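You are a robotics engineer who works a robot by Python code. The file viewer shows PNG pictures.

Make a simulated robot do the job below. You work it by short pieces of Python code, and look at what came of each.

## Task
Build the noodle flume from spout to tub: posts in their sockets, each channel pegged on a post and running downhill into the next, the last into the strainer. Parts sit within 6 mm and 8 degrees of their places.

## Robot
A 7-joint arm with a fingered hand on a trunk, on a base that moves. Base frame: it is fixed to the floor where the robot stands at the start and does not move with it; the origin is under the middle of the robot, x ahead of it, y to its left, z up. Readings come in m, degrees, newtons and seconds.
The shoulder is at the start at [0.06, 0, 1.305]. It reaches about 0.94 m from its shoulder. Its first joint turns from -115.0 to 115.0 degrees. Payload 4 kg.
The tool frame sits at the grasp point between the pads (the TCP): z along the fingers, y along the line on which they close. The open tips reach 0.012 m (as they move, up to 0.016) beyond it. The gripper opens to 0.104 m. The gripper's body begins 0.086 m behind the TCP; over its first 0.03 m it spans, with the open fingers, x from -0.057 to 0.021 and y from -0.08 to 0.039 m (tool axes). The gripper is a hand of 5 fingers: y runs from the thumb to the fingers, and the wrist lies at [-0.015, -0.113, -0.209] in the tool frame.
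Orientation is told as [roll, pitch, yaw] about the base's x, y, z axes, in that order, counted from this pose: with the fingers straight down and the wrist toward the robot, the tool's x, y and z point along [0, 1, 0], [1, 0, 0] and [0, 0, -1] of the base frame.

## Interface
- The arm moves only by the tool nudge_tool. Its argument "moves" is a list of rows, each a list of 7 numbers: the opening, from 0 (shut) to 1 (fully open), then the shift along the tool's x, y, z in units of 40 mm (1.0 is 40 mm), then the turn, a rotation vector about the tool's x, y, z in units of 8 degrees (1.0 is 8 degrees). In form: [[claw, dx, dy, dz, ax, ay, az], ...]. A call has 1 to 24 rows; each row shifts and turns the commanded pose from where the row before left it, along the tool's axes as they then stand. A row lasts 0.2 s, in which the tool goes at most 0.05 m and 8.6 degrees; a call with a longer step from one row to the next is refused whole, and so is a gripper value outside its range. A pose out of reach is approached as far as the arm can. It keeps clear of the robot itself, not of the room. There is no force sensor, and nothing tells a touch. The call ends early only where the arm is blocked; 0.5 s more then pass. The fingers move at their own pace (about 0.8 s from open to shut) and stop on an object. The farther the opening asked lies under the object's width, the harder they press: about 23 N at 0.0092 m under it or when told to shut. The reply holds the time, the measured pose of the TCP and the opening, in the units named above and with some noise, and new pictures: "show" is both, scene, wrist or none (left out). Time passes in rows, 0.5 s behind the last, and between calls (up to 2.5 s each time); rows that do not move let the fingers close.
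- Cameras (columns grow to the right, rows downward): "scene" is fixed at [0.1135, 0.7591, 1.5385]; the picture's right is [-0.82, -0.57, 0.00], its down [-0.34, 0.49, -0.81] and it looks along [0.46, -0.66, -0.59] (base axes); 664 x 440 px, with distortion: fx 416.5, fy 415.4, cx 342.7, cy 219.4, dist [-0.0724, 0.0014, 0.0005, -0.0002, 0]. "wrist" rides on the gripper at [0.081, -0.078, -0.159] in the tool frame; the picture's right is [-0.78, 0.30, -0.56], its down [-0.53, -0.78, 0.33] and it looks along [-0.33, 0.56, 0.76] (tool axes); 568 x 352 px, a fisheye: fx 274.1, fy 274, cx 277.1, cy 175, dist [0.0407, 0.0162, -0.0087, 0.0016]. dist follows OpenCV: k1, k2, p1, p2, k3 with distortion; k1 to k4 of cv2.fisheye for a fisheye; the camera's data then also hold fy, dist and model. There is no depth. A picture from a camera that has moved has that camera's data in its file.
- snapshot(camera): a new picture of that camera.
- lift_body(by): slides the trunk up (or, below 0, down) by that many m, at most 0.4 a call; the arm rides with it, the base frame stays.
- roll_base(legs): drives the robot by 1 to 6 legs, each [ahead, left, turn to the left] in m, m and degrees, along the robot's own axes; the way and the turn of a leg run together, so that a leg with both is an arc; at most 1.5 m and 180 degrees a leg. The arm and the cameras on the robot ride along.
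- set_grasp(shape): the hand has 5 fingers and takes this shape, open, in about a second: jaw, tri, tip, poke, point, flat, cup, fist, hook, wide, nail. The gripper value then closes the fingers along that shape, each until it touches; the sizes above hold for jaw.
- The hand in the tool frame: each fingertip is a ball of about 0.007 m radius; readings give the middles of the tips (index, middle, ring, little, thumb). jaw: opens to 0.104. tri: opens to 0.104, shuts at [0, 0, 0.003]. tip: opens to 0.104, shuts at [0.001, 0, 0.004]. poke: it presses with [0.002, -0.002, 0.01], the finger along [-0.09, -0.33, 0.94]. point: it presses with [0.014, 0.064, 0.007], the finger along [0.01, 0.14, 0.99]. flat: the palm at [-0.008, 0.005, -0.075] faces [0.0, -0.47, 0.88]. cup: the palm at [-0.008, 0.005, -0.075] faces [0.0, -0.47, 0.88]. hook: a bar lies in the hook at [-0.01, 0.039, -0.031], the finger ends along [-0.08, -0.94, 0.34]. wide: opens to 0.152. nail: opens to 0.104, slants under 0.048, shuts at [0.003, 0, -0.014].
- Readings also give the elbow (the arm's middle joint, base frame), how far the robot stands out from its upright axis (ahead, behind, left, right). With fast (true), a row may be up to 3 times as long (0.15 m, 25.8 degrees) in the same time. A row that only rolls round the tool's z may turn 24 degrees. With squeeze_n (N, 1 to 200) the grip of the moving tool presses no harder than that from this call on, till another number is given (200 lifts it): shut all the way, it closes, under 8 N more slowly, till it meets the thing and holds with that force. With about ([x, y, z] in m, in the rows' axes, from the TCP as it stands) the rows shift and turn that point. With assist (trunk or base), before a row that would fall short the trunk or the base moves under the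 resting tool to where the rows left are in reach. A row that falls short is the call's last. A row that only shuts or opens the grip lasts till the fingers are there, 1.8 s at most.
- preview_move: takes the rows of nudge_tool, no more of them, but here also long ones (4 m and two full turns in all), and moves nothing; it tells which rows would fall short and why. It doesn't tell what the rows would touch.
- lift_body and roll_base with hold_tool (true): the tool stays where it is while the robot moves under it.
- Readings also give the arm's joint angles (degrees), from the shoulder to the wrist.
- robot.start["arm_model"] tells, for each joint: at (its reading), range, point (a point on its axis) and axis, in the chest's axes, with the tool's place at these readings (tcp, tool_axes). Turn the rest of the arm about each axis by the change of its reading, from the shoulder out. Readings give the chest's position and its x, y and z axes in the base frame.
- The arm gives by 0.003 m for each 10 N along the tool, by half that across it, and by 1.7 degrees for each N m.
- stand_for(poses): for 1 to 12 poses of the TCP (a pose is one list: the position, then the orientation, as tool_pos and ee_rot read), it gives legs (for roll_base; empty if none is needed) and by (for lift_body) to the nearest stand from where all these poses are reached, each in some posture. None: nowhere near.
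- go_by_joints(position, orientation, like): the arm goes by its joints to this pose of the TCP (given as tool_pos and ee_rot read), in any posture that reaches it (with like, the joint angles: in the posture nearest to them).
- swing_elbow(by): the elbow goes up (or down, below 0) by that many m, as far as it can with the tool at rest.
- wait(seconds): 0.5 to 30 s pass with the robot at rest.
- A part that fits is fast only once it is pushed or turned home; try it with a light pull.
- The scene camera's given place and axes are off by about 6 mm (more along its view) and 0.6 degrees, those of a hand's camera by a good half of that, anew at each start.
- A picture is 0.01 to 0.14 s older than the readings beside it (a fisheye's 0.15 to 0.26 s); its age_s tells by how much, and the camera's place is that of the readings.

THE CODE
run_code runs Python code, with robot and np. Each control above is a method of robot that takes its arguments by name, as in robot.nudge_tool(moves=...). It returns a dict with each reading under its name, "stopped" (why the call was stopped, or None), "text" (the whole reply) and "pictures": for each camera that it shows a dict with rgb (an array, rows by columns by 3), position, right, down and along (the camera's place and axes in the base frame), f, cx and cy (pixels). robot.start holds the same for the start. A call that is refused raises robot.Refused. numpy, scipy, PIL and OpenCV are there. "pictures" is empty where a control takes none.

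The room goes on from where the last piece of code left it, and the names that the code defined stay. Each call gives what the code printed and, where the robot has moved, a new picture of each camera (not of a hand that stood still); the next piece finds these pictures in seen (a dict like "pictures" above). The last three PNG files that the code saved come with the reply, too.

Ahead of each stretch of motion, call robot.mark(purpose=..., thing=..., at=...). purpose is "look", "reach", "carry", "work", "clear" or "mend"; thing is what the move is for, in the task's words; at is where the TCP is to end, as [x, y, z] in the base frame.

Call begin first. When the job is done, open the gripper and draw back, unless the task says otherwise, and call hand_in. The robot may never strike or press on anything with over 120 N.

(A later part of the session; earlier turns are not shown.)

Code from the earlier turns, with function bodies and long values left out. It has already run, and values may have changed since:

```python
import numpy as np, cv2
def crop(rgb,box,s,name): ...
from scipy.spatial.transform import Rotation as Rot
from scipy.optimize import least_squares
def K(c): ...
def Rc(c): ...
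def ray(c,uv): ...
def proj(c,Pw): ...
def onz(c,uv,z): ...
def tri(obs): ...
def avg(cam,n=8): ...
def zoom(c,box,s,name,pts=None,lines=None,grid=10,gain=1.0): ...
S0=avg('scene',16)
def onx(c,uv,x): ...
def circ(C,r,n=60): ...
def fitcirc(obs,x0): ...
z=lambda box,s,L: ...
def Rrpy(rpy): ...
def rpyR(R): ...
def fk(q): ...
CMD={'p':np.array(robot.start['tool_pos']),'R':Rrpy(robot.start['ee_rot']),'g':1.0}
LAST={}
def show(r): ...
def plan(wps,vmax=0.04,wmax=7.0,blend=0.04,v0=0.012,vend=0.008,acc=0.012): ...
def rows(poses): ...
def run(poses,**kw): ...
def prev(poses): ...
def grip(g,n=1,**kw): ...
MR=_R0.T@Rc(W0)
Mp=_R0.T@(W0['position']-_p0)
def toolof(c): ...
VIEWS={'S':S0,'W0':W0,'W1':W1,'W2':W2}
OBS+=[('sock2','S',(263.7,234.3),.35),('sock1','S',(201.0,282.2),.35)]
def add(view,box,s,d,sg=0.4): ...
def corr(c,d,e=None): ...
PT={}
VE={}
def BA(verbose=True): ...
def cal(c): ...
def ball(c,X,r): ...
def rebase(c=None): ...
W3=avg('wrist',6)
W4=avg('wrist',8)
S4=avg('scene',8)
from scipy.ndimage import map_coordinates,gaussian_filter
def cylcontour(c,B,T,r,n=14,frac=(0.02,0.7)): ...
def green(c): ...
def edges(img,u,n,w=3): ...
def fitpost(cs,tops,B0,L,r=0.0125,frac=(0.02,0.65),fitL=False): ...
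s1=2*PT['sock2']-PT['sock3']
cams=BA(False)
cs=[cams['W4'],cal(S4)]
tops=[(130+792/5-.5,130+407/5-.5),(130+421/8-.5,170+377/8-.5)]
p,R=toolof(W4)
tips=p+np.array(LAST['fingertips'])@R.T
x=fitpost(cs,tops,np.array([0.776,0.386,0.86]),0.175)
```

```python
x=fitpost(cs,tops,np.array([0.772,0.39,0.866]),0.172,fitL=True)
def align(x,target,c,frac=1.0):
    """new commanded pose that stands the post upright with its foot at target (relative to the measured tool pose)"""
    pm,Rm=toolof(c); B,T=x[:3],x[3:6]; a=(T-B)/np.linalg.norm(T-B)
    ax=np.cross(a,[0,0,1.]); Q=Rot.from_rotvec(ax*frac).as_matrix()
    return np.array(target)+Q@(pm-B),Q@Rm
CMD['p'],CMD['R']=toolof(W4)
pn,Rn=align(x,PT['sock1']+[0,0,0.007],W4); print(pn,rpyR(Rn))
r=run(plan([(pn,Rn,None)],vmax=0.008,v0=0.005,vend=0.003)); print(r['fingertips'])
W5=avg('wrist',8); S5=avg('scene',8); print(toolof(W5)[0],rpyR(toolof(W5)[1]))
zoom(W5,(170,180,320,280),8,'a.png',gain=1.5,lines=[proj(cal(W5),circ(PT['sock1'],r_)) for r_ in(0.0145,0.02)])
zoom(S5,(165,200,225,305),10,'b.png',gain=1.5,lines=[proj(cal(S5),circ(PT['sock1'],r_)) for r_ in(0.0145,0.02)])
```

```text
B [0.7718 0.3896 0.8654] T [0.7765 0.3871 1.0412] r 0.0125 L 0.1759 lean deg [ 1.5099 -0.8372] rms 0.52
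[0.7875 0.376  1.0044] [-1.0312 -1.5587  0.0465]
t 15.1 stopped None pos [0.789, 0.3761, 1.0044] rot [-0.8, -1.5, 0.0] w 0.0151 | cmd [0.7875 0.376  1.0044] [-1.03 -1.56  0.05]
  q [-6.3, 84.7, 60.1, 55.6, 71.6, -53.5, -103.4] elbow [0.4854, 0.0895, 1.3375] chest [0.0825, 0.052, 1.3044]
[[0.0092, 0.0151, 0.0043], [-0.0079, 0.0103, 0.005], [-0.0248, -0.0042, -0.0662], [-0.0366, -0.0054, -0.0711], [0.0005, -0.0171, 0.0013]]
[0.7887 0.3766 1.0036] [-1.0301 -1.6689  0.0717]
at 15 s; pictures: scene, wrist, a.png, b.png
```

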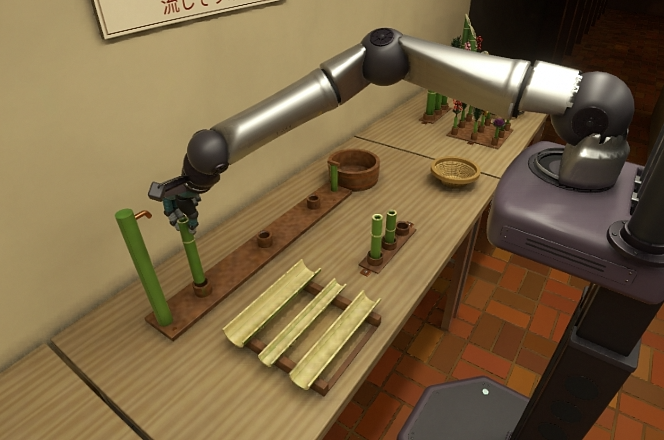

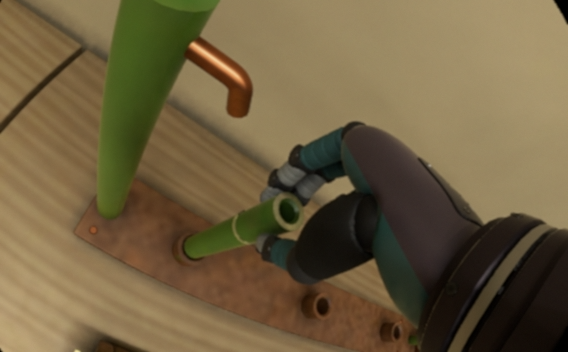

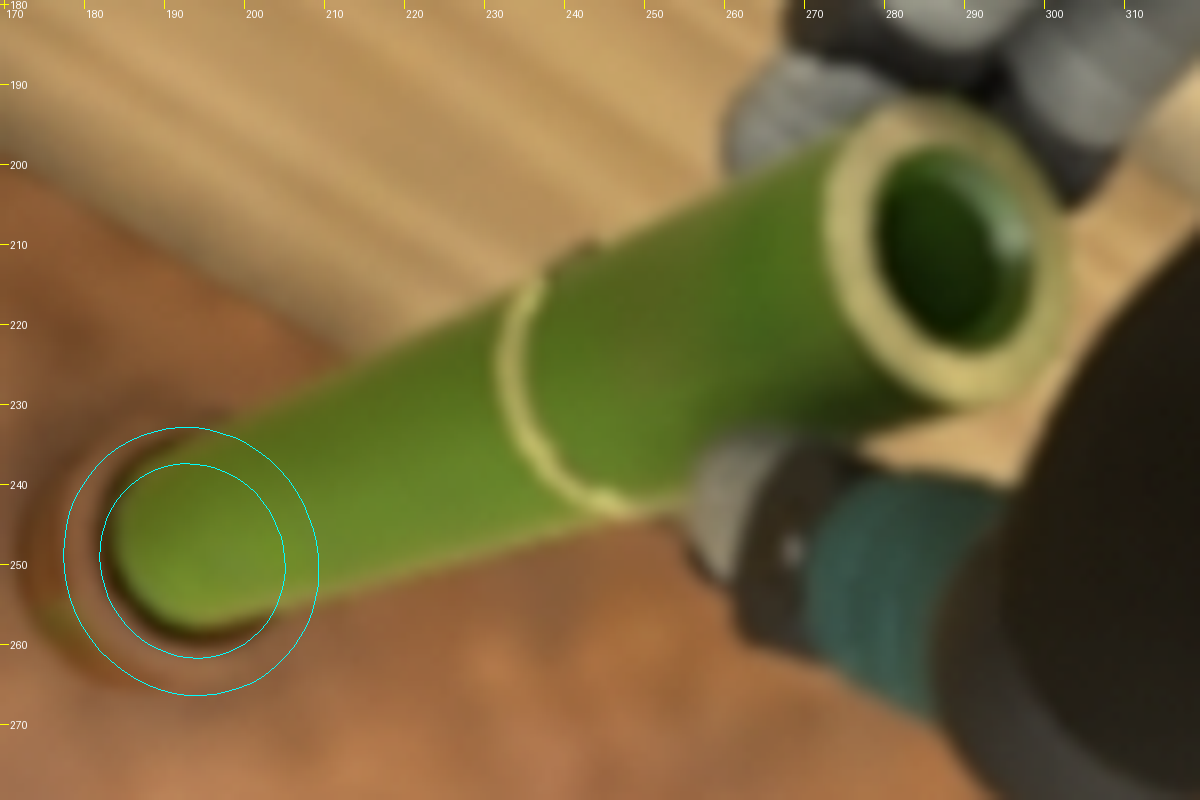

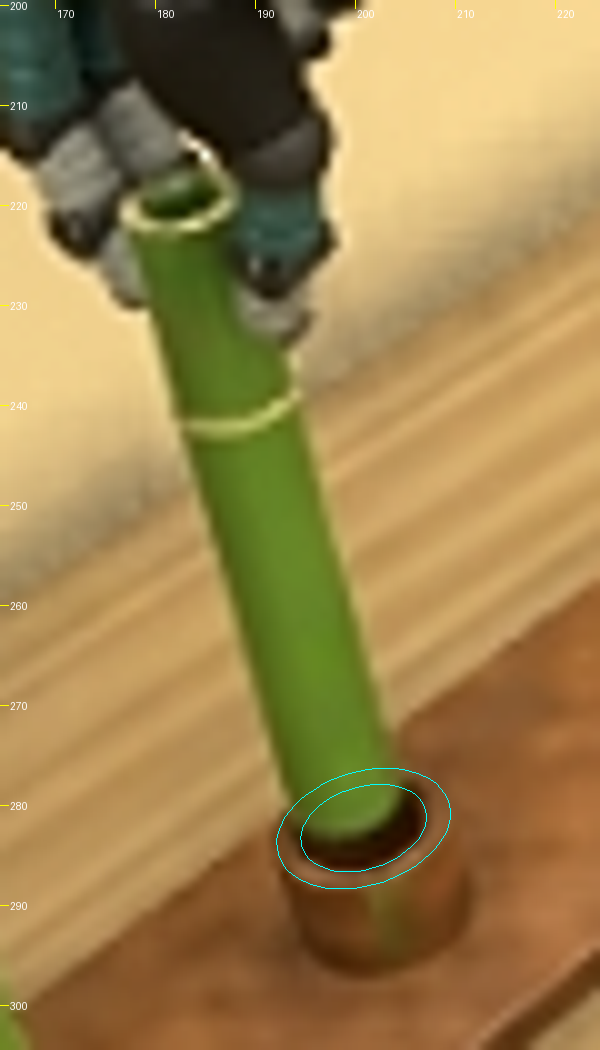

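```python
zoom(W5,(280,270,430,352),8,'b.png',gain=1.5,lines=[proj(cal(W5),circ(PT[k],0.0145)) for k in('sock2','sock3')])
zoom(W5,(165,222,220,275),18,'a.png',gain=2.0,grid=5,lines=[proj(cal(W5),circ(PT['sock1'],r_)) for r_ in(0.0145,0.02)])
cs=[cal(W5),cal(S5)]
x=fitpost(cs,[(170+946/8-.5,180+250/8-.5),(165+176/10-.5,200+198/10-.5)],PT['sock1']+[0,0,0.007],0.175)
print((PT['sock1']-x[:3])*1000, proj(cs[0],PT['sock1']),proj(cs[0],x[:3]),proj(cs[0],PT['nail1']))
zoom(W5,(70,210,120,250),12,'c.png',gain=1.5,grid=5,pts=proj(cs[0],[PT['nail1'],PT['boardc2']]))
```

```text
B [0.7852 0.3849 0.8519] T [0.7873 0.3822 1.0254] r 0.0125 L 0.1736 lean deg [ 0.7087 -0.9042] rms 0.54
[ 0.1353 -3.1375 -8.6009] [[193.7338 249.5481]] [[193.7185 247.5472]] [[ 92.1698 231.9559]]
at 15 s; pictures: b.png, a.png, c.png
```

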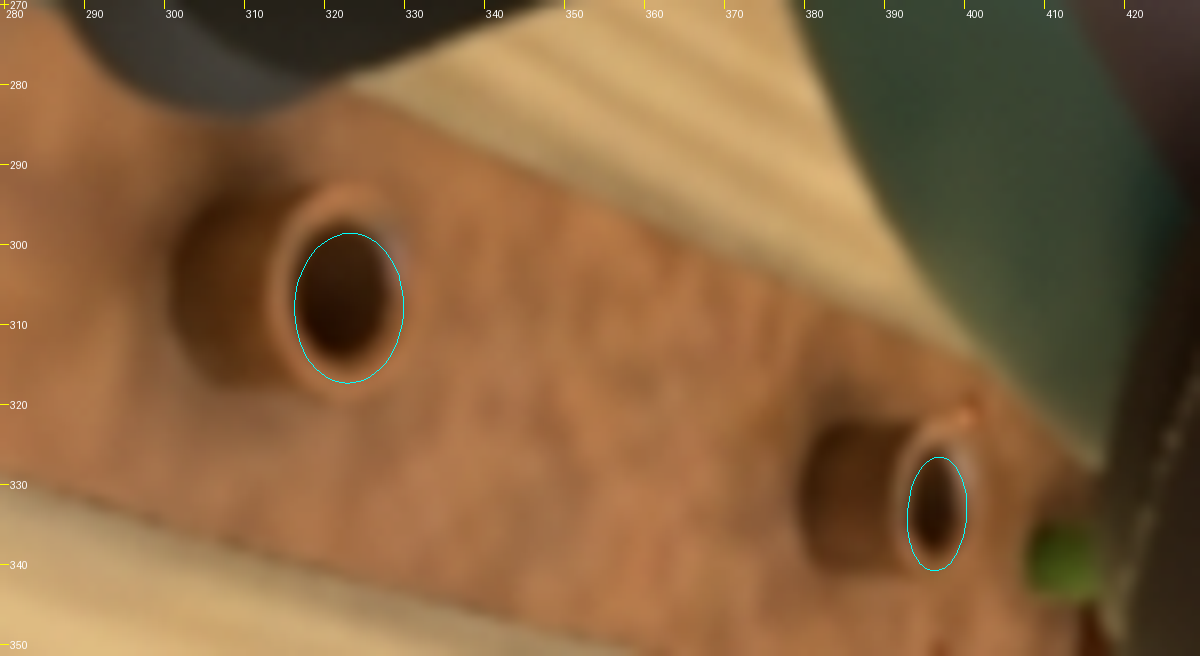

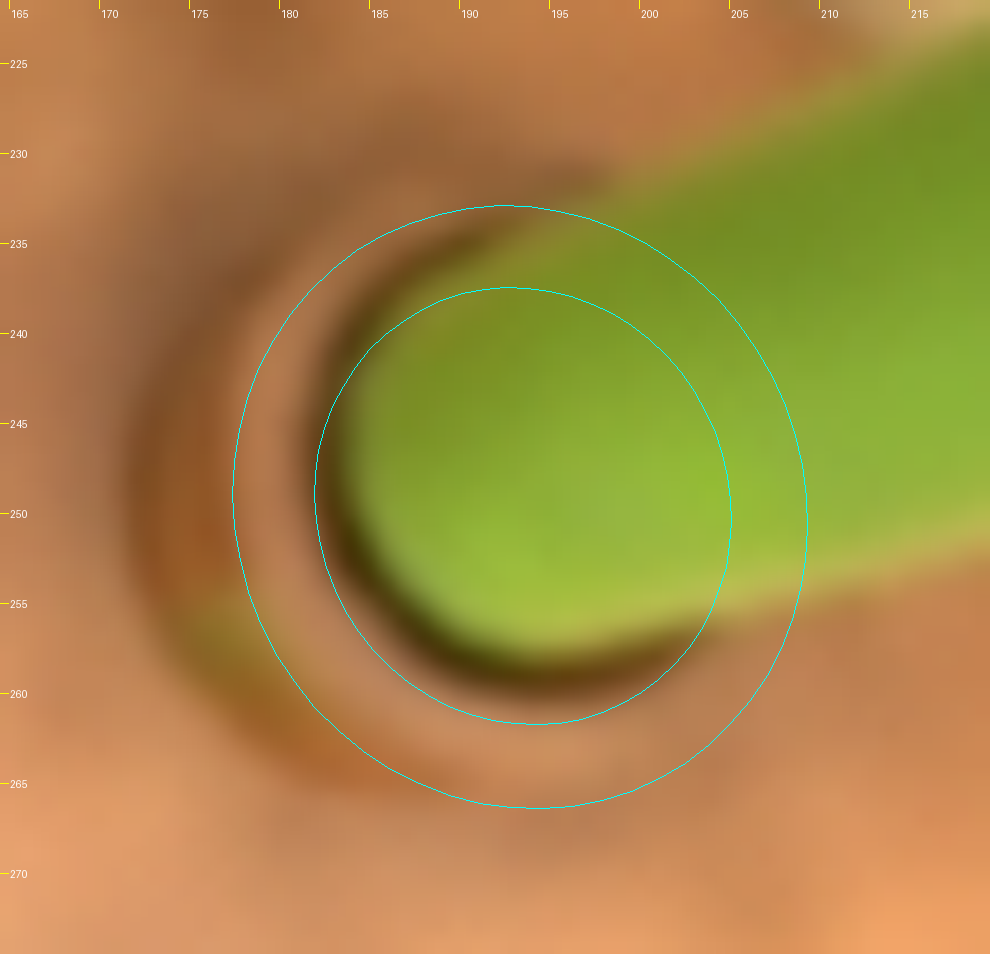

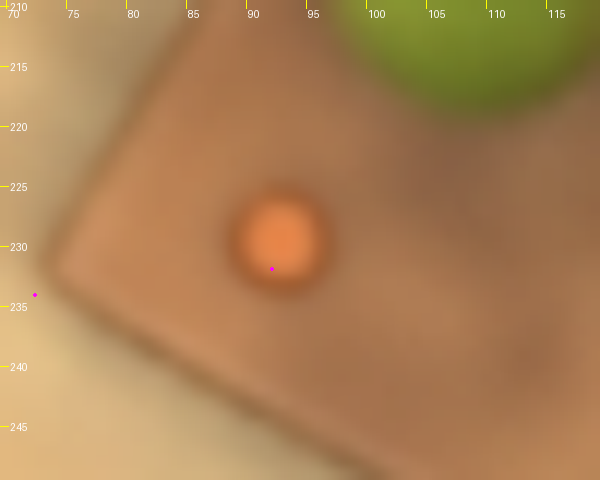

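```python
W6=avg('wrist',8); S6=avg('scene',8); print(toolof(W6)[0],rpyR(toolof(W6)[1]),W6['age_s'],np.abs(W6['rgb'].astype(float)-W5['rgb']).mean())
print(toolof(seen['wrist'])[0],rpyR(toolof(seen['wrist'])[1]))
zoom(W6,(165,222,220,275),18,'a.png',gain=2.0,grid=5,lines=[proj(cal(W6),circ(PT['sock1'],r_)) for r_ in(0.0145,0.02)])
zoom(W6,(70,210,120,250),12,'c.png',gain=1.5,grid=5,pts=proj(cal(W6),[PT['nail1'],PT['boardc2']]))
```

```text
[0.7887 0.3766 1.0036] [-1.0301 -1.6689  0.0717] 0.203 3.655693155142979
[0.7887 0.3766 1.0036] [-1.0301 -1.6689  0.0717]
at 15 s; pictures: a.png, c.png
```

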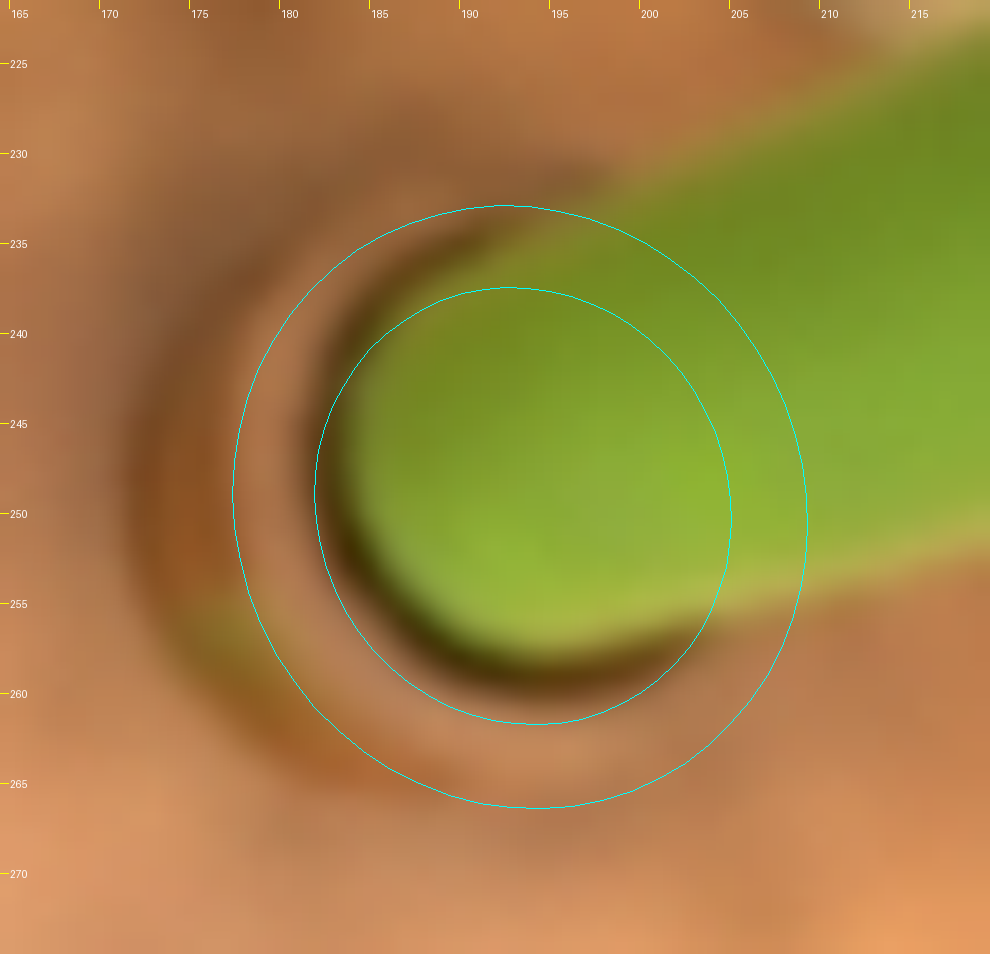

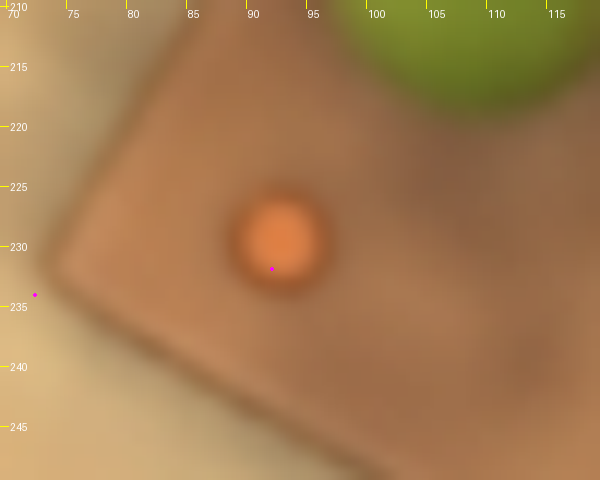

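```python
p=CMD['p'].copy()
pl=plan([(p+[0.0018,-0.0018,-0.005],None,None,0.003),(p+[0.0018,-0.0018,-0.016],None,None,0.004),(p+[0.0018,-0.0018,-0.041],None,None,0.007)],v0=0.003,vend=0.003,blend=0.002)
r=run(pl+[pl[-1]]); print(r['fingertips'])
W7=avg('wrist',6); S7=avg('scene',6); print(toolof(W7)[0],rpyR(toolof(W7)[1]))
zoom(W7,(160,180,320,290),7,'a.png',gain=1.5)
c=cal(S7); s1=PT['sock1']
zoom(S7,(165,200,225,305),10,'b.png',gain=1.5,lines=[proj(c,circ([s1[0],s1[1],0.812+0.175],0.0125))])
```

```text
t 17.4 stopped None pos [0.7924, 0.3744, 0.9666] rot [-0.7, -1.6, 0.0] w 0.0149 | cmd [0.7893 0.3742 0.9634] [-1.03 -1.56  0.05]
  q [-7.3, 89.1, 59.6, 52.2, 68.7, -51.2, -102.8] elbow [0.4892, 0.0931, 1.3103] chest [0.0822, 0.0517, 1.3041]
[[0.0092, 0.0151, 0.0043], [-0.0082, 0.0112, 0.0028], [-0.0248, -0.0042, -0.0662], [-0.0366, -0.0054, -0.0711], [0.0007, -0.0163, 0.002]]
[0.7909 0.3741 0.9659] [-0.7931 -1.8807  0.0089]
at 17 s; pictures: scene, wrist, a.png, b.png
```

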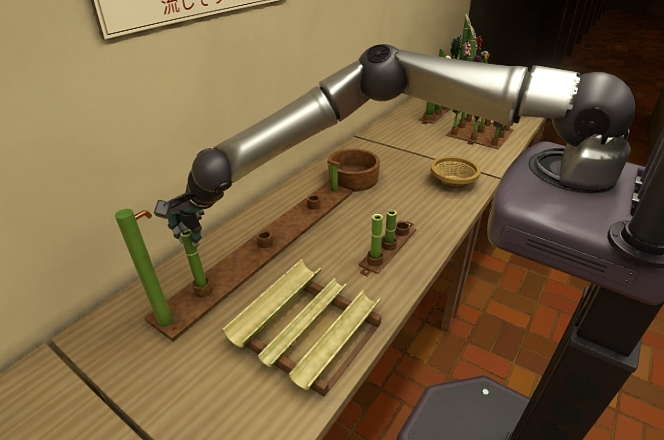

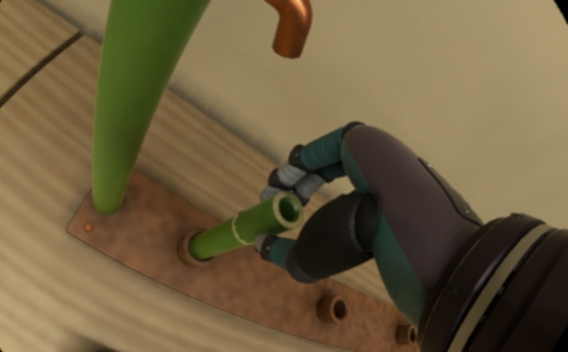

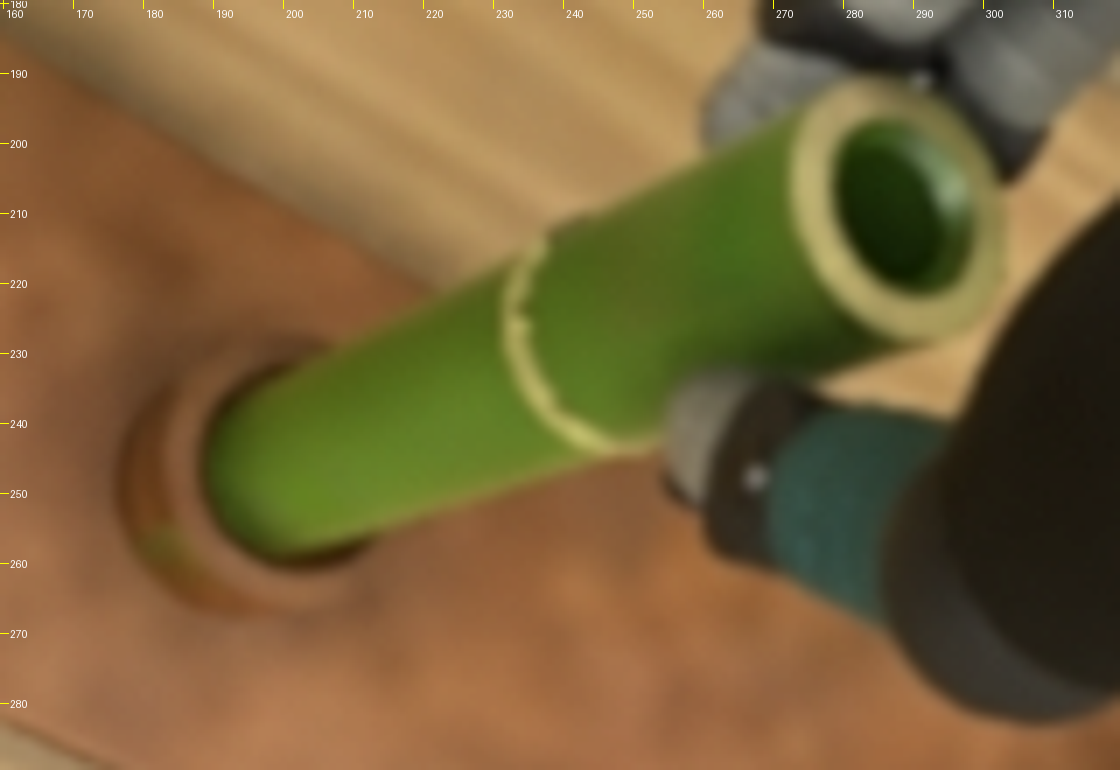

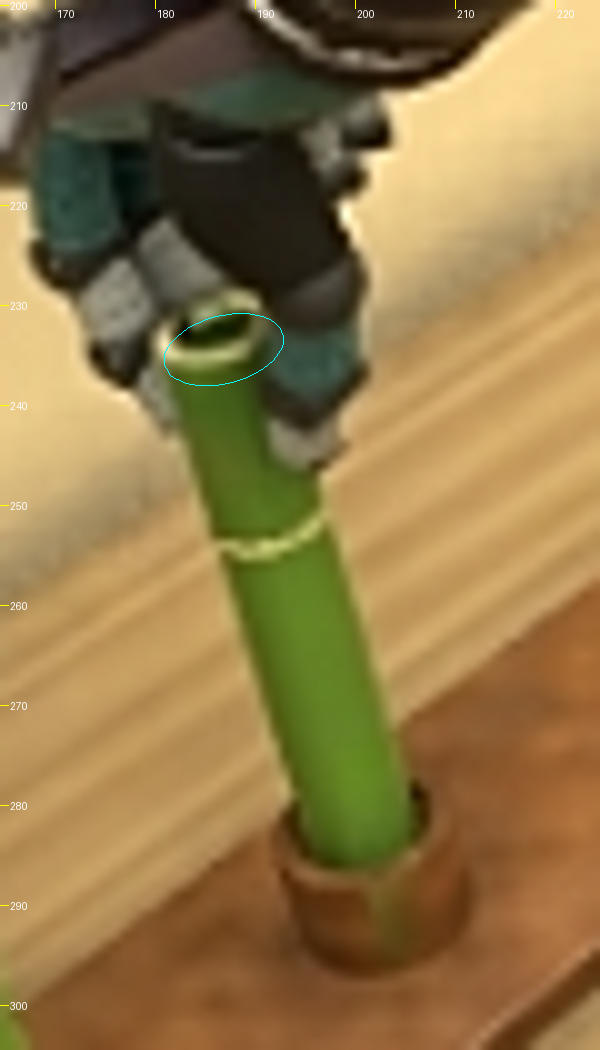

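```python
import re,ast
def pv(rowsl):
    t=robot.preview_move(moves=rowsl)['text']
    m=re.search(r'base frame\): (\[\[.*?\]\])',t); return (np.array(ast.literal_eval(m.group(1))) if m else None),t
def sync(verbose=True):
    """the pose from which the next rows start, from previews"""
    tl=np.array(LAST['fingertips']); A=[];B=[]
    for d in ([0,0,0],[0,-5,-2],[-6,-3,-2],[5,-4,-2],[0,0,-5]):
        X,t=pv([[CMD['g']]+d+[0,0,0]])
        if X is None or 'every row' not in t: continue
        A.append(tl+np.array(d)*0.04);B.append(X)
    A=np.vstack(A);B=np.vstack(B); R,_=Rot.align_vectors(B-B.mean(0),A-A.mean(0)); R=R.as_matrix(); p=B.mean(0)-R@A.mean(0)
    if verbose: print('sync',p,rpyR(R),'n',len(A),'res',np.abs(A@R.T+p-B).max().round(4),'dcmd',np.round((p-CMD['p'])*1000,1))
    return p,R
print(sync()[0]); print(sync()[0])
```

```text
sync [0.7919 0.3744 0.9618] [-0.7529 -1.5564  0.0881] n 25 res 0.001 dcmd [ 2.6  0.2 -1.6]
[0.7919 0.3744 0.9618]
sync [0.7919 0.3744 0.9618] [-0.7529 -1.5564  0.0881] n 25 res 0.001 dcmd [ 2.6  0.2 -1.6]
[0.7919 0.3744 0.9618]
at 17 s; pictures: scene, wrist
```

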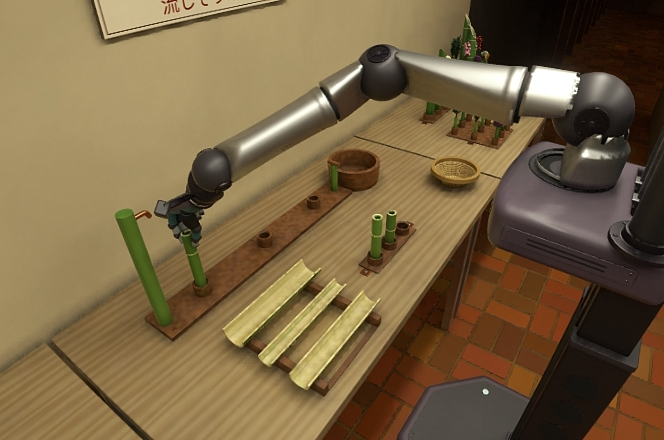

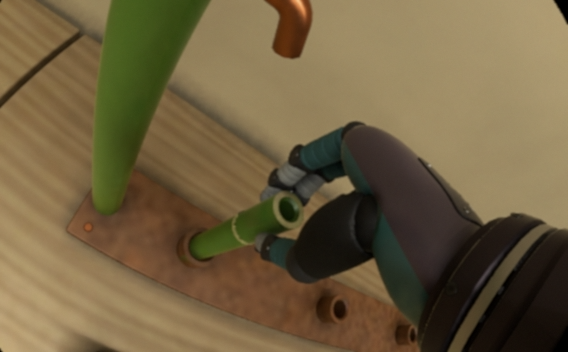

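```python
def resync():
    CMD['p'],CMD['R']=sync()
def hold(pl,n=1): return pl+[pl[-1]]*n
resync()
p=CMD['p'].copy(); R=CMD['R'].copy()
robot.mark(purpose='clear',thing='tall post',at=[0.785,0.377,1.03])
pl=[(p+[-0.003,0.002,0.003],R,0.0),(p+[-0.005,0.003,0.004],R,0.3),(p+[-0.005,0.003,0.005],R,0.5),(p+[-0.005,0.003,0.012],R,0.5)]
run(pl)
robot.mark(purpose='reach',thing='middle post',at=[0.510,0.048,0.926])
pl=plan([([0.786,0.377,1.045],[0,0,0],0.5,0.03),([0.53,0.07,1.03],None,0.5),([0.510,0.048,0.975],None,0.5,0.025)],blend=0.03,vmax=0.045,v0=0.015)
r=run(hold(pl))
W8=avg('wrist',6); S8=avg('scene',8); print(toolof(W8)[0],rpyR(toolof(W8)[1]))
def atcmd(c):
    c=dict(c); c['position']=CMD['p']+CMD['R']@Mp; c['right'],c['down'],c['along']=(CMD['R']@MR).T; return c
c=cal(atcmd(W8))
zoom(W8,(170,130,350,320),5,'a.png',lines=[proj(c,circ(PT['postM'],0.0125))],pts=proj(c,[PT['screw1'],PT['screw2'],PT['postS']]))
c=cal(S8)
zoom(S8,(165,200,225,305),10,'b.png',gain=1.5,lines=[proj(c,circ([s1[0],s1[1],0.988],0.0125))])
```

```text
sync [0.7919 0.3744 0.9618] [-0.7529 -1.5564  0.0881] n 25 res 0.001 dcmd [ 2.6  0.2 -1.6]
t 19.3 stopped None pos [0.7868, 0.3779, 0.9734] rot [-0.7, -1.5, -0.1] w 0.0524 | cmd [0.7869 0.3774 0.9738] [-0.75 -1.56  0.09]
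  q [-7.2, 87.8, 59.7, 54.1, 68.9, -52.3, -101.8] elbow [0.4881, 0.096, 1.3167] chest [0.0837, 0.0517, 1.3037]
t 23.6 stopped None pos [0.5078, 0.0497, 0.9756] rot [0.0, 0.2, 0.0] w 0.0524 | cmd [0.51  0.048 0.975] [0. 0. 0.]
  q [56.4, 72.8, 51.7, 132.6, 28.1, -51.2, -73.3] elbow [0.3249, -0.23, 1.4096] chest [0.0806, 0.0504, 1.3043]
[0.5087 0.0483 0.9751] [-0.0976  0.0309  0.0163]
at 24 s; pictures: scene, wrist, a.png, b.png
```

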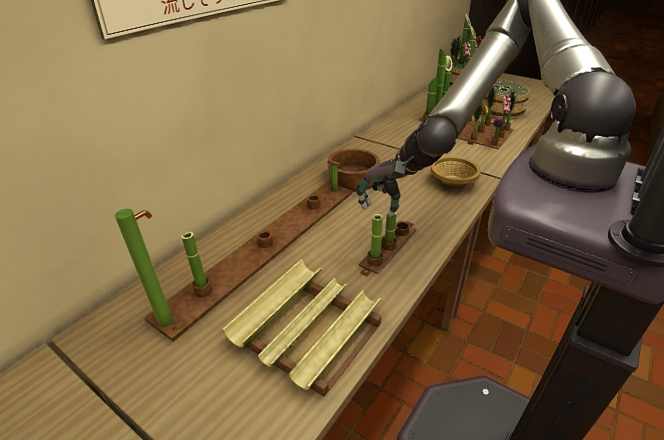

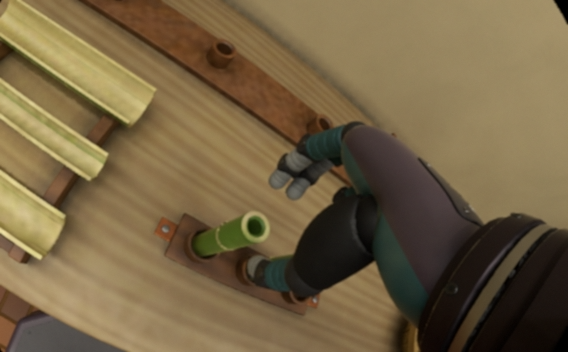

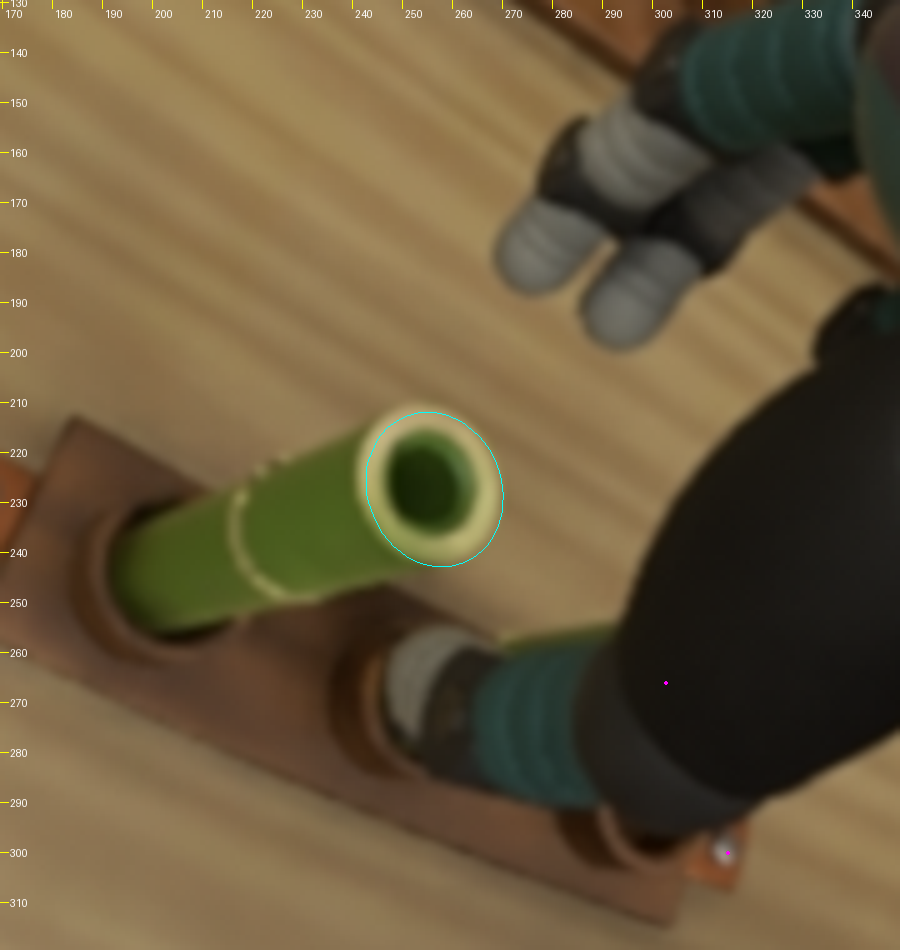

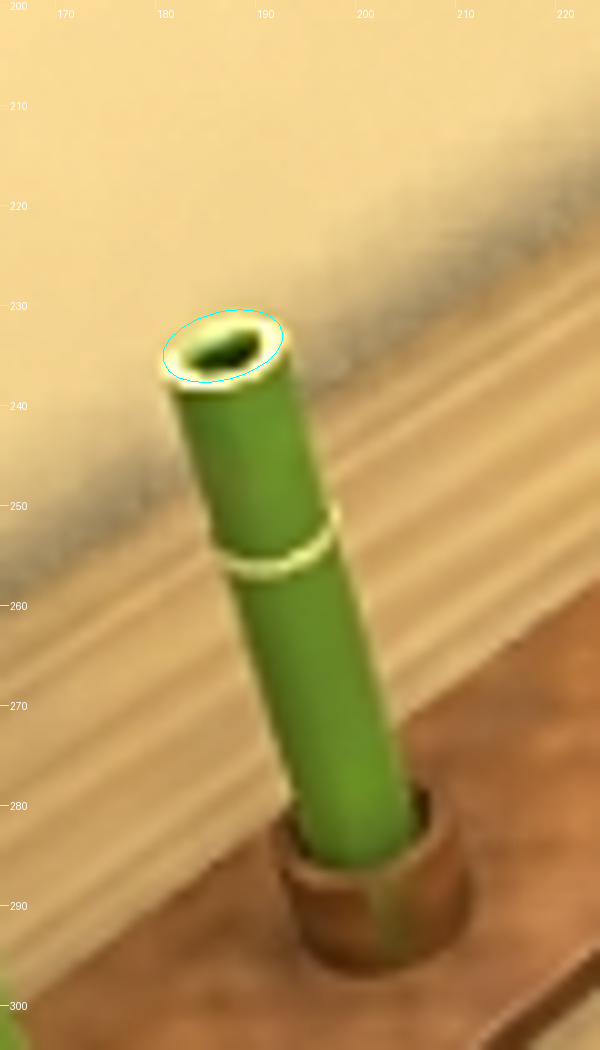

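```python
W8c=atcmd(W8)
X=onz(cal(W8c),(170+427/5-.5,130+483/5-.5),0.9464); print(X)
pl=plan([([X[0]-0.0008,X[1],0.955],None,0.48),([X[0]-0.0008,X[1],0.926],None,0.42)],vmax=0.015,vend=0.005)
r=run(pl+[(pl[-1][0],pl[-1][1],0.0)]*2); print(r['fingertips'])
if 0.010<r['gripper_width']<0.026:
    p=CMD['p'].copy(); s2=PT['sock2']
    tgt=np.array([s2[0]+0.001,s2[1]-0.001,s2[2]+0.014+0.122])
    robot.mark(purpose='carry',thing='middle post',at=[float(tgt[0]),float(tgt[1]),0.935])
    pl=plan([(p+[0,0,0.07],None,None,0.025),([tgt[0]-0.02,tgt[1]-0.01,1.005],None,None),(tgt,None,None,0.02)],blend=0.035,vmax=0.045,v0=0.006,vend=0.005)
    r=run(hold(pl,2)); print(r['fingertips'])
    W9=atcmd(avg('wrist',8)); S9=avg('scene',8)
    c=cal(W9); zoom(W9,(170,180,320,280),8,'a.png',gain=1.5,lines=[proj(c,circ(s2,r_)) for r_ in(0.0145,0.02)])
    c=cal(S9); zoom(S9,(235,160,295,255),11,'b.png',gain=1.5,lines=[proj(c,circ(s2,r_)) for r_ in(0.0145,0.02)])
```

```text
[0.5111 0.0495 0.9464]
t 26.9 stopped None pos [0.5079, 0.0498, 0.926] rot [0.0, 0.2, 0.0] w 0.0168 | cmd [0.5103 0.0495 0.926 ] [0. 0. 0.]
  q [54.7, 82.2, 45.9, 128.0, 18.9, -53.7, -71.5] elbow [0.3413, -0.2319, 1.3548] chest [0.0802, 0.0497, 1.3074]
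[[0.0087, 0.0118, 0.0034], [-0.0077, 0.0169, 0.004], [-0.0252, -0.0068, -0.0621], [-0.0369, -0.006, -0.0689], [0.0009, -0.0164, 0.0018]]
t 30.9 stopped None pos [0.7889, 0.1629, 0.9811] rot [0.0, 0.2, 0.0] w 0.0167 | cmd [0.789  0.1633 0.9798] [0. 0. 0.]
  q [20.1, 79.0, 53.7, 75.3, 70.3, -39.4, -105.8] elbow [0.4636, -0.067, 1.3703] chest [0.0835, 0.0513, 1.3049]
[[0.0081, 0.0109, 0.0027], [-0.0106, 0.0161, 0.0028], [-0.0251, -0.0039, -0.0661], [-0.0371, -0.005, -0.071], [0.001, -0.0169, 0.0016]]
at 31 s; pictures: scene, wrist, a.png, b.png
```

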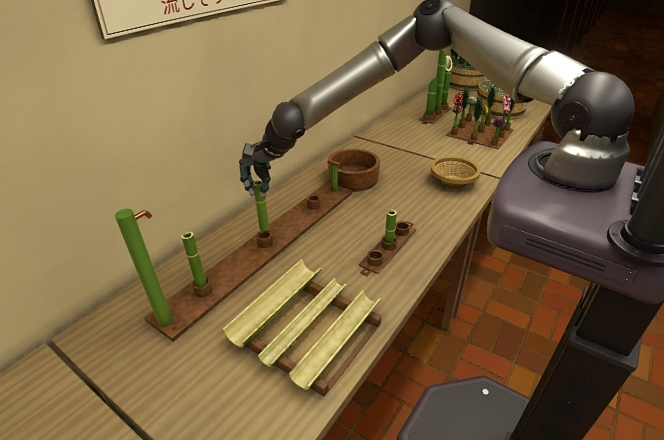

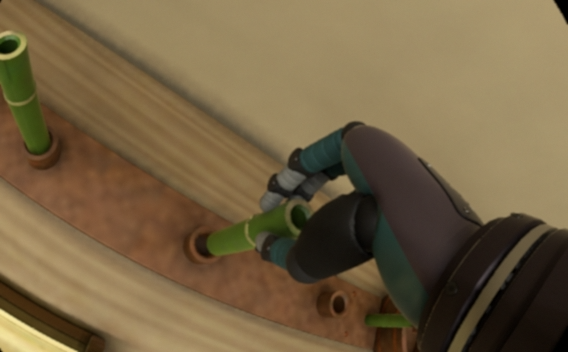

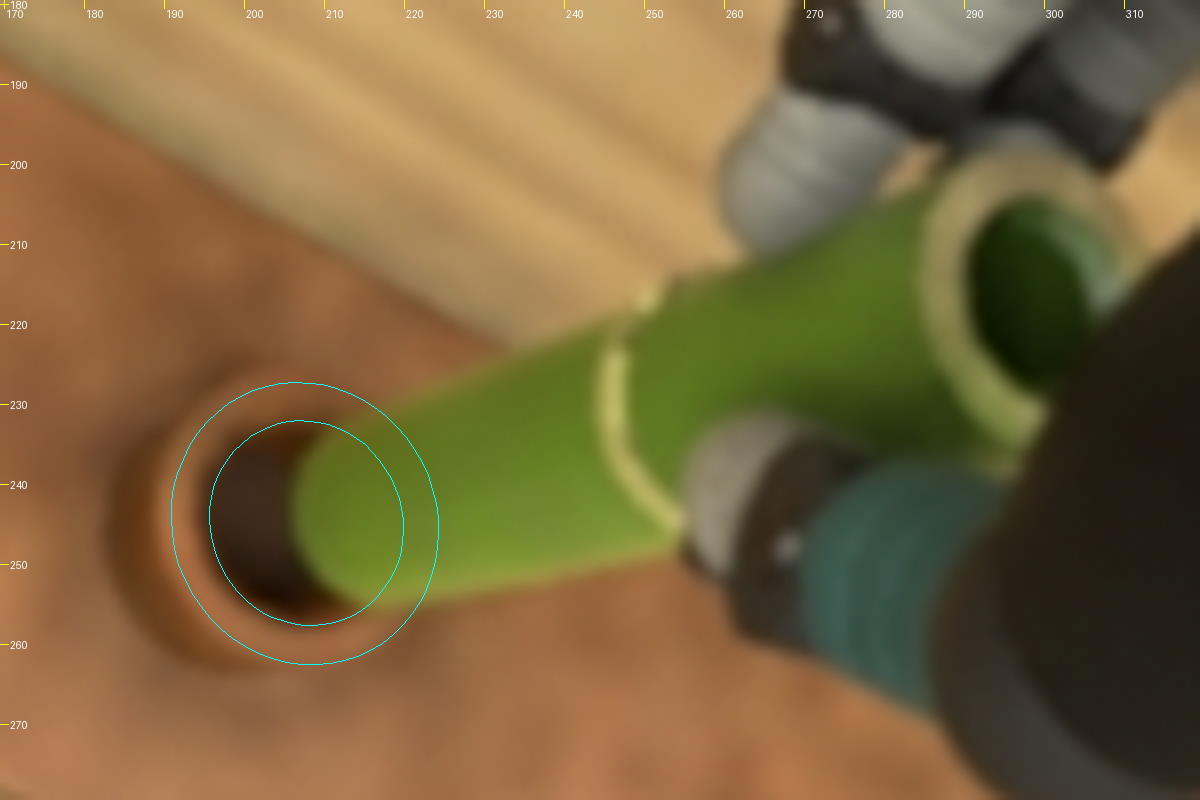

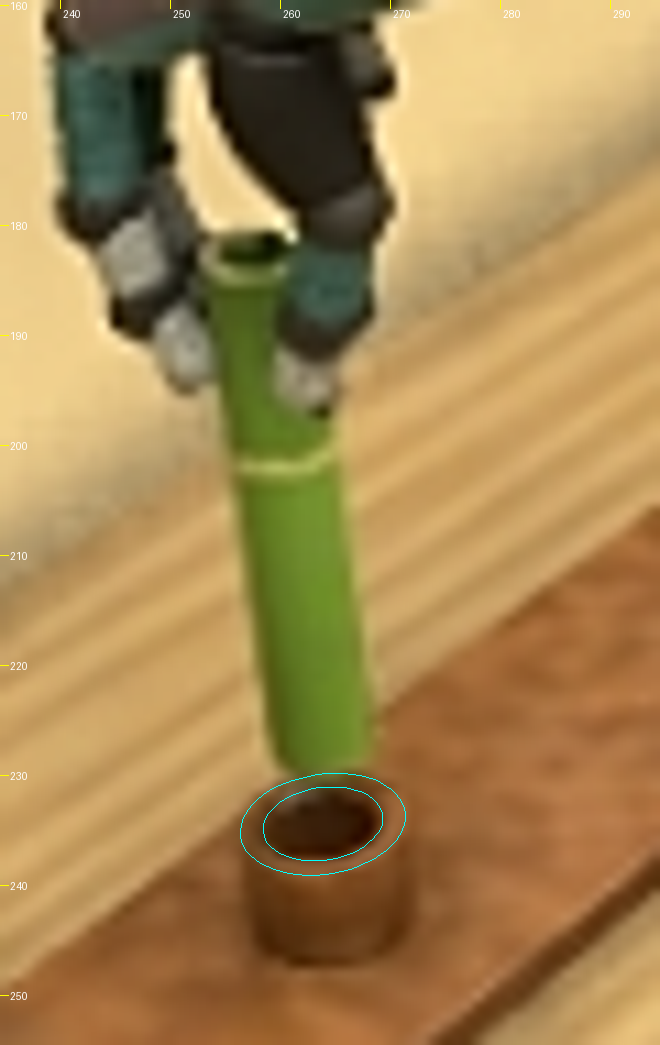

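```python
def fitring(c,C,r,img=None,sign=1,arc=(0,360),w=3,n=36):
    """image shift of a level circle fitted to the edge (dark inside: sign=-1)"""
    if img is None: img=gaussian_filter(c['rgb'].astype(float).mean(2),0.5)
    t=np.radians(np.linspace(*arc,n,endpoint=False)); e=np.c_[np.cos(t),np.sin(t),0*t]; sh=np.zeros(3)
    u=proj(c,C+r*e); tt=proj(c,C+r*np.c_[np.cos(t+.01),np.sin(t+.01),0*t])-u; nn=np.c_[tt[:,1],-tt[:,0]]; nn/=np.linalg.norm(nn,axis=1)[:,None]
    c0=proj(c,C)[0]; nn*=np.sign(((u-c0)*nn).sum(1))[:,None]
    for ww in(w,2,1.5):
        q,st=edges(sign*img,u+sh[:2]+sh[2]*nn,nn,ww); ok=st>0.25*np.median(st[st>0])
        f=lambda s:(((u+s[:2]-q)*nn).sum(1)+s[2])*ok
        rr=least_squares(f,sh,loss='soft_l1',f_scale=0.3); sh=rr.x
    return c0+sh[:2],sh
def locate(c,obs,sp=0.001,sr=0.2):
    def res(e):
        cc=corr(c,np.zeros(6),e); return np.r_[e[:3]/sp,e[3:]/np.radians(sr),np.concatenate([(proj(cc,X)[0]-uv)/sg for X,uv,sg in obs])]
    r=least_squares(res,np.zeros(6),x_scale=1e-3); print('locate',r.x[:3]*1000,np.degrees(r.x[3:]),'res',np.round(r.fun[6:],1)); return corr(c,np.zeros(6),r.x)
c=cal(W9)
u2,sh=fitring(c,PT['sock2'],0.0145,sign=-1,arc=(10,200)); print(u2,sh)
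u3,sh=fitring(c,PT['sock3'],0.0145,sign=-1); print(u3,sh)
u1,sh=fitring(c,PT['sock1'],0.0145,sign=-1,arc=(140,280)); print(u1,sh)
c9=locate(c,[(PT['sock2'],u2,0.3),(PT['sock3'],u3,0.4)])
cs=[c9,cal(S9)]
x=fitpost(cs,[(170+1045/8-.5,180+300/8-.5),(235+252/11-.5,160+256/11-.5)],PT['sock2']+[0.002,-0.004,0.014],0.1437,frac=(0.02,0.5))
print((PT['sock2']-x[:3])*1000)
zoom(W9,(170,180,320,280),8,'a.png',gain=1.5,pts=cylcontour(cs[0],x[:3],x[3:6],x[6])[0],lines=[proj(c9,circ(s2,r_)) for r_ in(0.0145,0.02)]+[proj(c9,circ(x[3:6],0.0125))])
zoom(S9,(235,160,295,255),11,'b.png',gain=1.5,pts=cylcontour(cs[1],x[:3],x[3:6],x[6])[0],lines=[proj(cs[1],circ(x[3:6],0.0125))])
```

```text
[205.4298 244.3555] [-2.5757 -0.4654 -0.7437]
[338.4989 304.2707] [-1.8885 -0.5296 -0.8115]
[ 37.9605 141.0277] [-1.1046 -0.8506  1.466 ]
locate [ 0.3399 -1.2181  0.3315] [-0.2288 -0.0877 -0.1309] res [ 0.6 -0.1 -0.2  0.3]
B [0.788  0.1593 0.8649] T [0.7861 0.1604 1.0084] r 0.0123 L 0.1435 lean deg [-0.7523  0.4304] rms 0.48
[  0.0351   4.9708 -21.1063]
at 31 s; pictures: a.png, b.png
```

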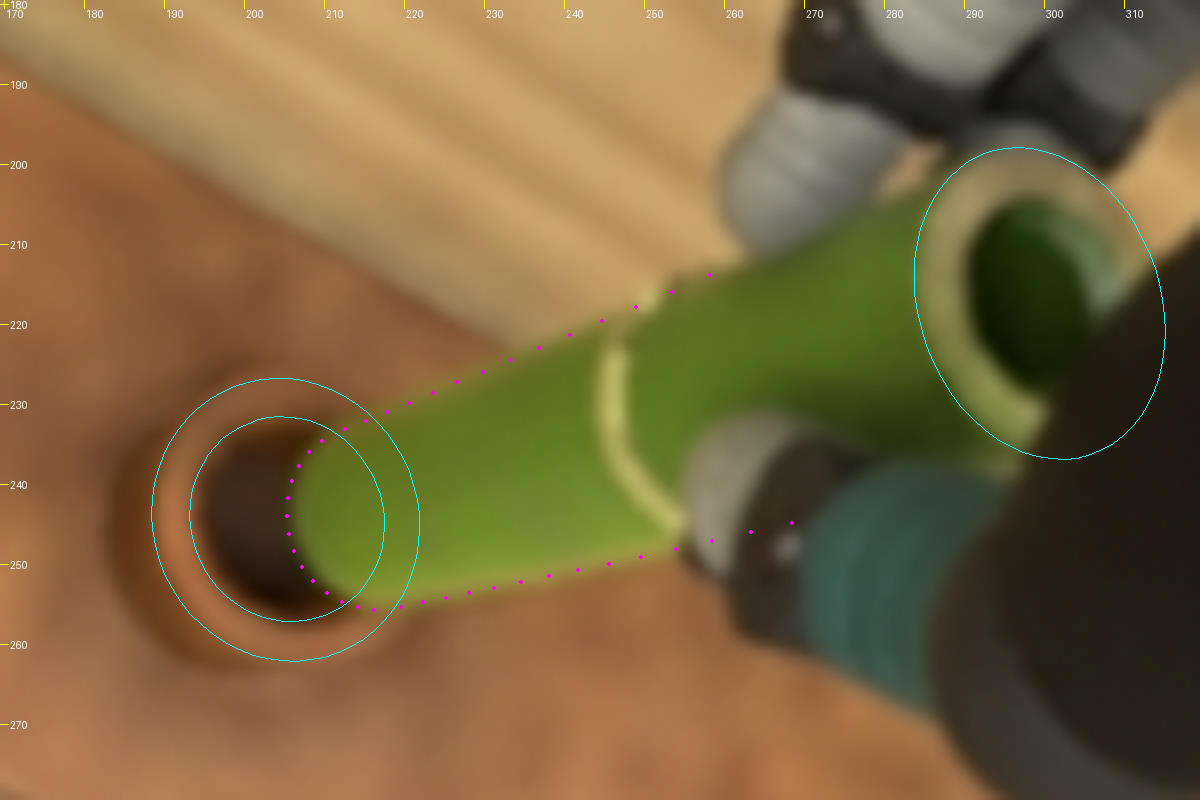

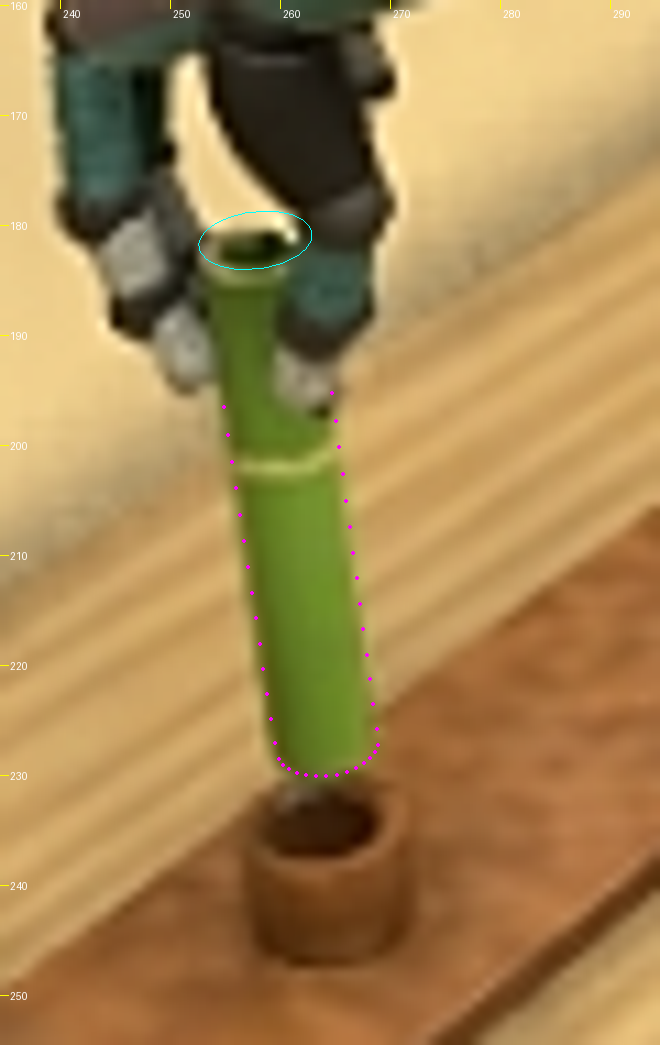

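```python
def align2(x,target):
    B,T=x[:3],x[3:6]; a=(T-B)/np.linalg.norm(T-B); Q=Rot.from_rotvec(np.cross(a,[0,0,1.])).as_matrix()
    return np.array(target)+Q@(CMD['p']-B),Q@CMD['R']
pn,Rn=align2(x,PT['sock2']+[0,0,0.006])
r=run(hold(plan([(pn,Rn,None)],vmax=0.008,v0=0.005,vend=0.003)))
W10=atcmd(avg('wrist',8)); S10=avg('scene',8)
c=cal(W10)
u2,sh=fitring(c,PT['sock2'],0.014,sign=-1,arc=(20,190)); print(u2,sh)
u3,sh=fitring(c,PT['sock3'],0.014,sign=-1); print(u3,sh)
c10=locate(c,[(PT['sock2'],u2,0.4),(PT['sock3'],u3,0.4)])
cs=[c10,cal(S10)]
x=fitpost(cs,[(170+1045/8-.5,180+300/8-.5),proj(cs[1],PT['sock2']+[0,0,0.148])[0]],PT['sock2']+[0,0,0.006],0.1437,frac=(0.02,0.5))
print((PT['sock2']-x[:3])*1000)
zoom(W10,(175,215,235,275),16,'a.png',gain=1.8,grid=5,pts=cylcontour(cs[0],x[:3],x[3:6],x[6])[0],lines=[proj(c10,circ(s2,r_)) for r_ in(0.014,0.02)])
zoom(S10,(235,160,295,255),11,'b.png',gain=1.5,pts=cylcontour(cs[1],x[:3],x[3:6],x[6])[0],lines=[proj(cs[1],circ(x[3:6],0.0125))])
```

```text
t 31.9 stopped None pos [0.7899, 0.1676, 0.9657] rot [0.3, 0.5, 0.1] w 0.0167 | cmd [0.7906 0.1674 0.9647] [0.43 0.75 0.  ]
  q [19.1, 80.8, 53.0, 73.7, 69.7, -38.6, -105.3] elbow [0.467, -0.0593, 1.3602] chest [0.0835, 0.0513, 1.3049]
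[216.6271 244.4058] [-0.1115 -0.8816  2.256 ]
[348.8189 305.8378] [-2.2672  0.0656 -0.4163]
locate [-0.6695  0.5657  1.0306] [-0.296   0.0717  0.2013] res [-1.4  0.4  1.8 -0.5]
B [0.7865 0.1662 0.8496] T [0.7878 0.1657 0.9928] r 0.0124 L 0.1433 lean deg [ 0.5043 -0.2258] rms 0.38
[ 1.5111 -1.9218 -5.7563]
at 32 s; pictures: scene, wrist, a.png, b.png
```

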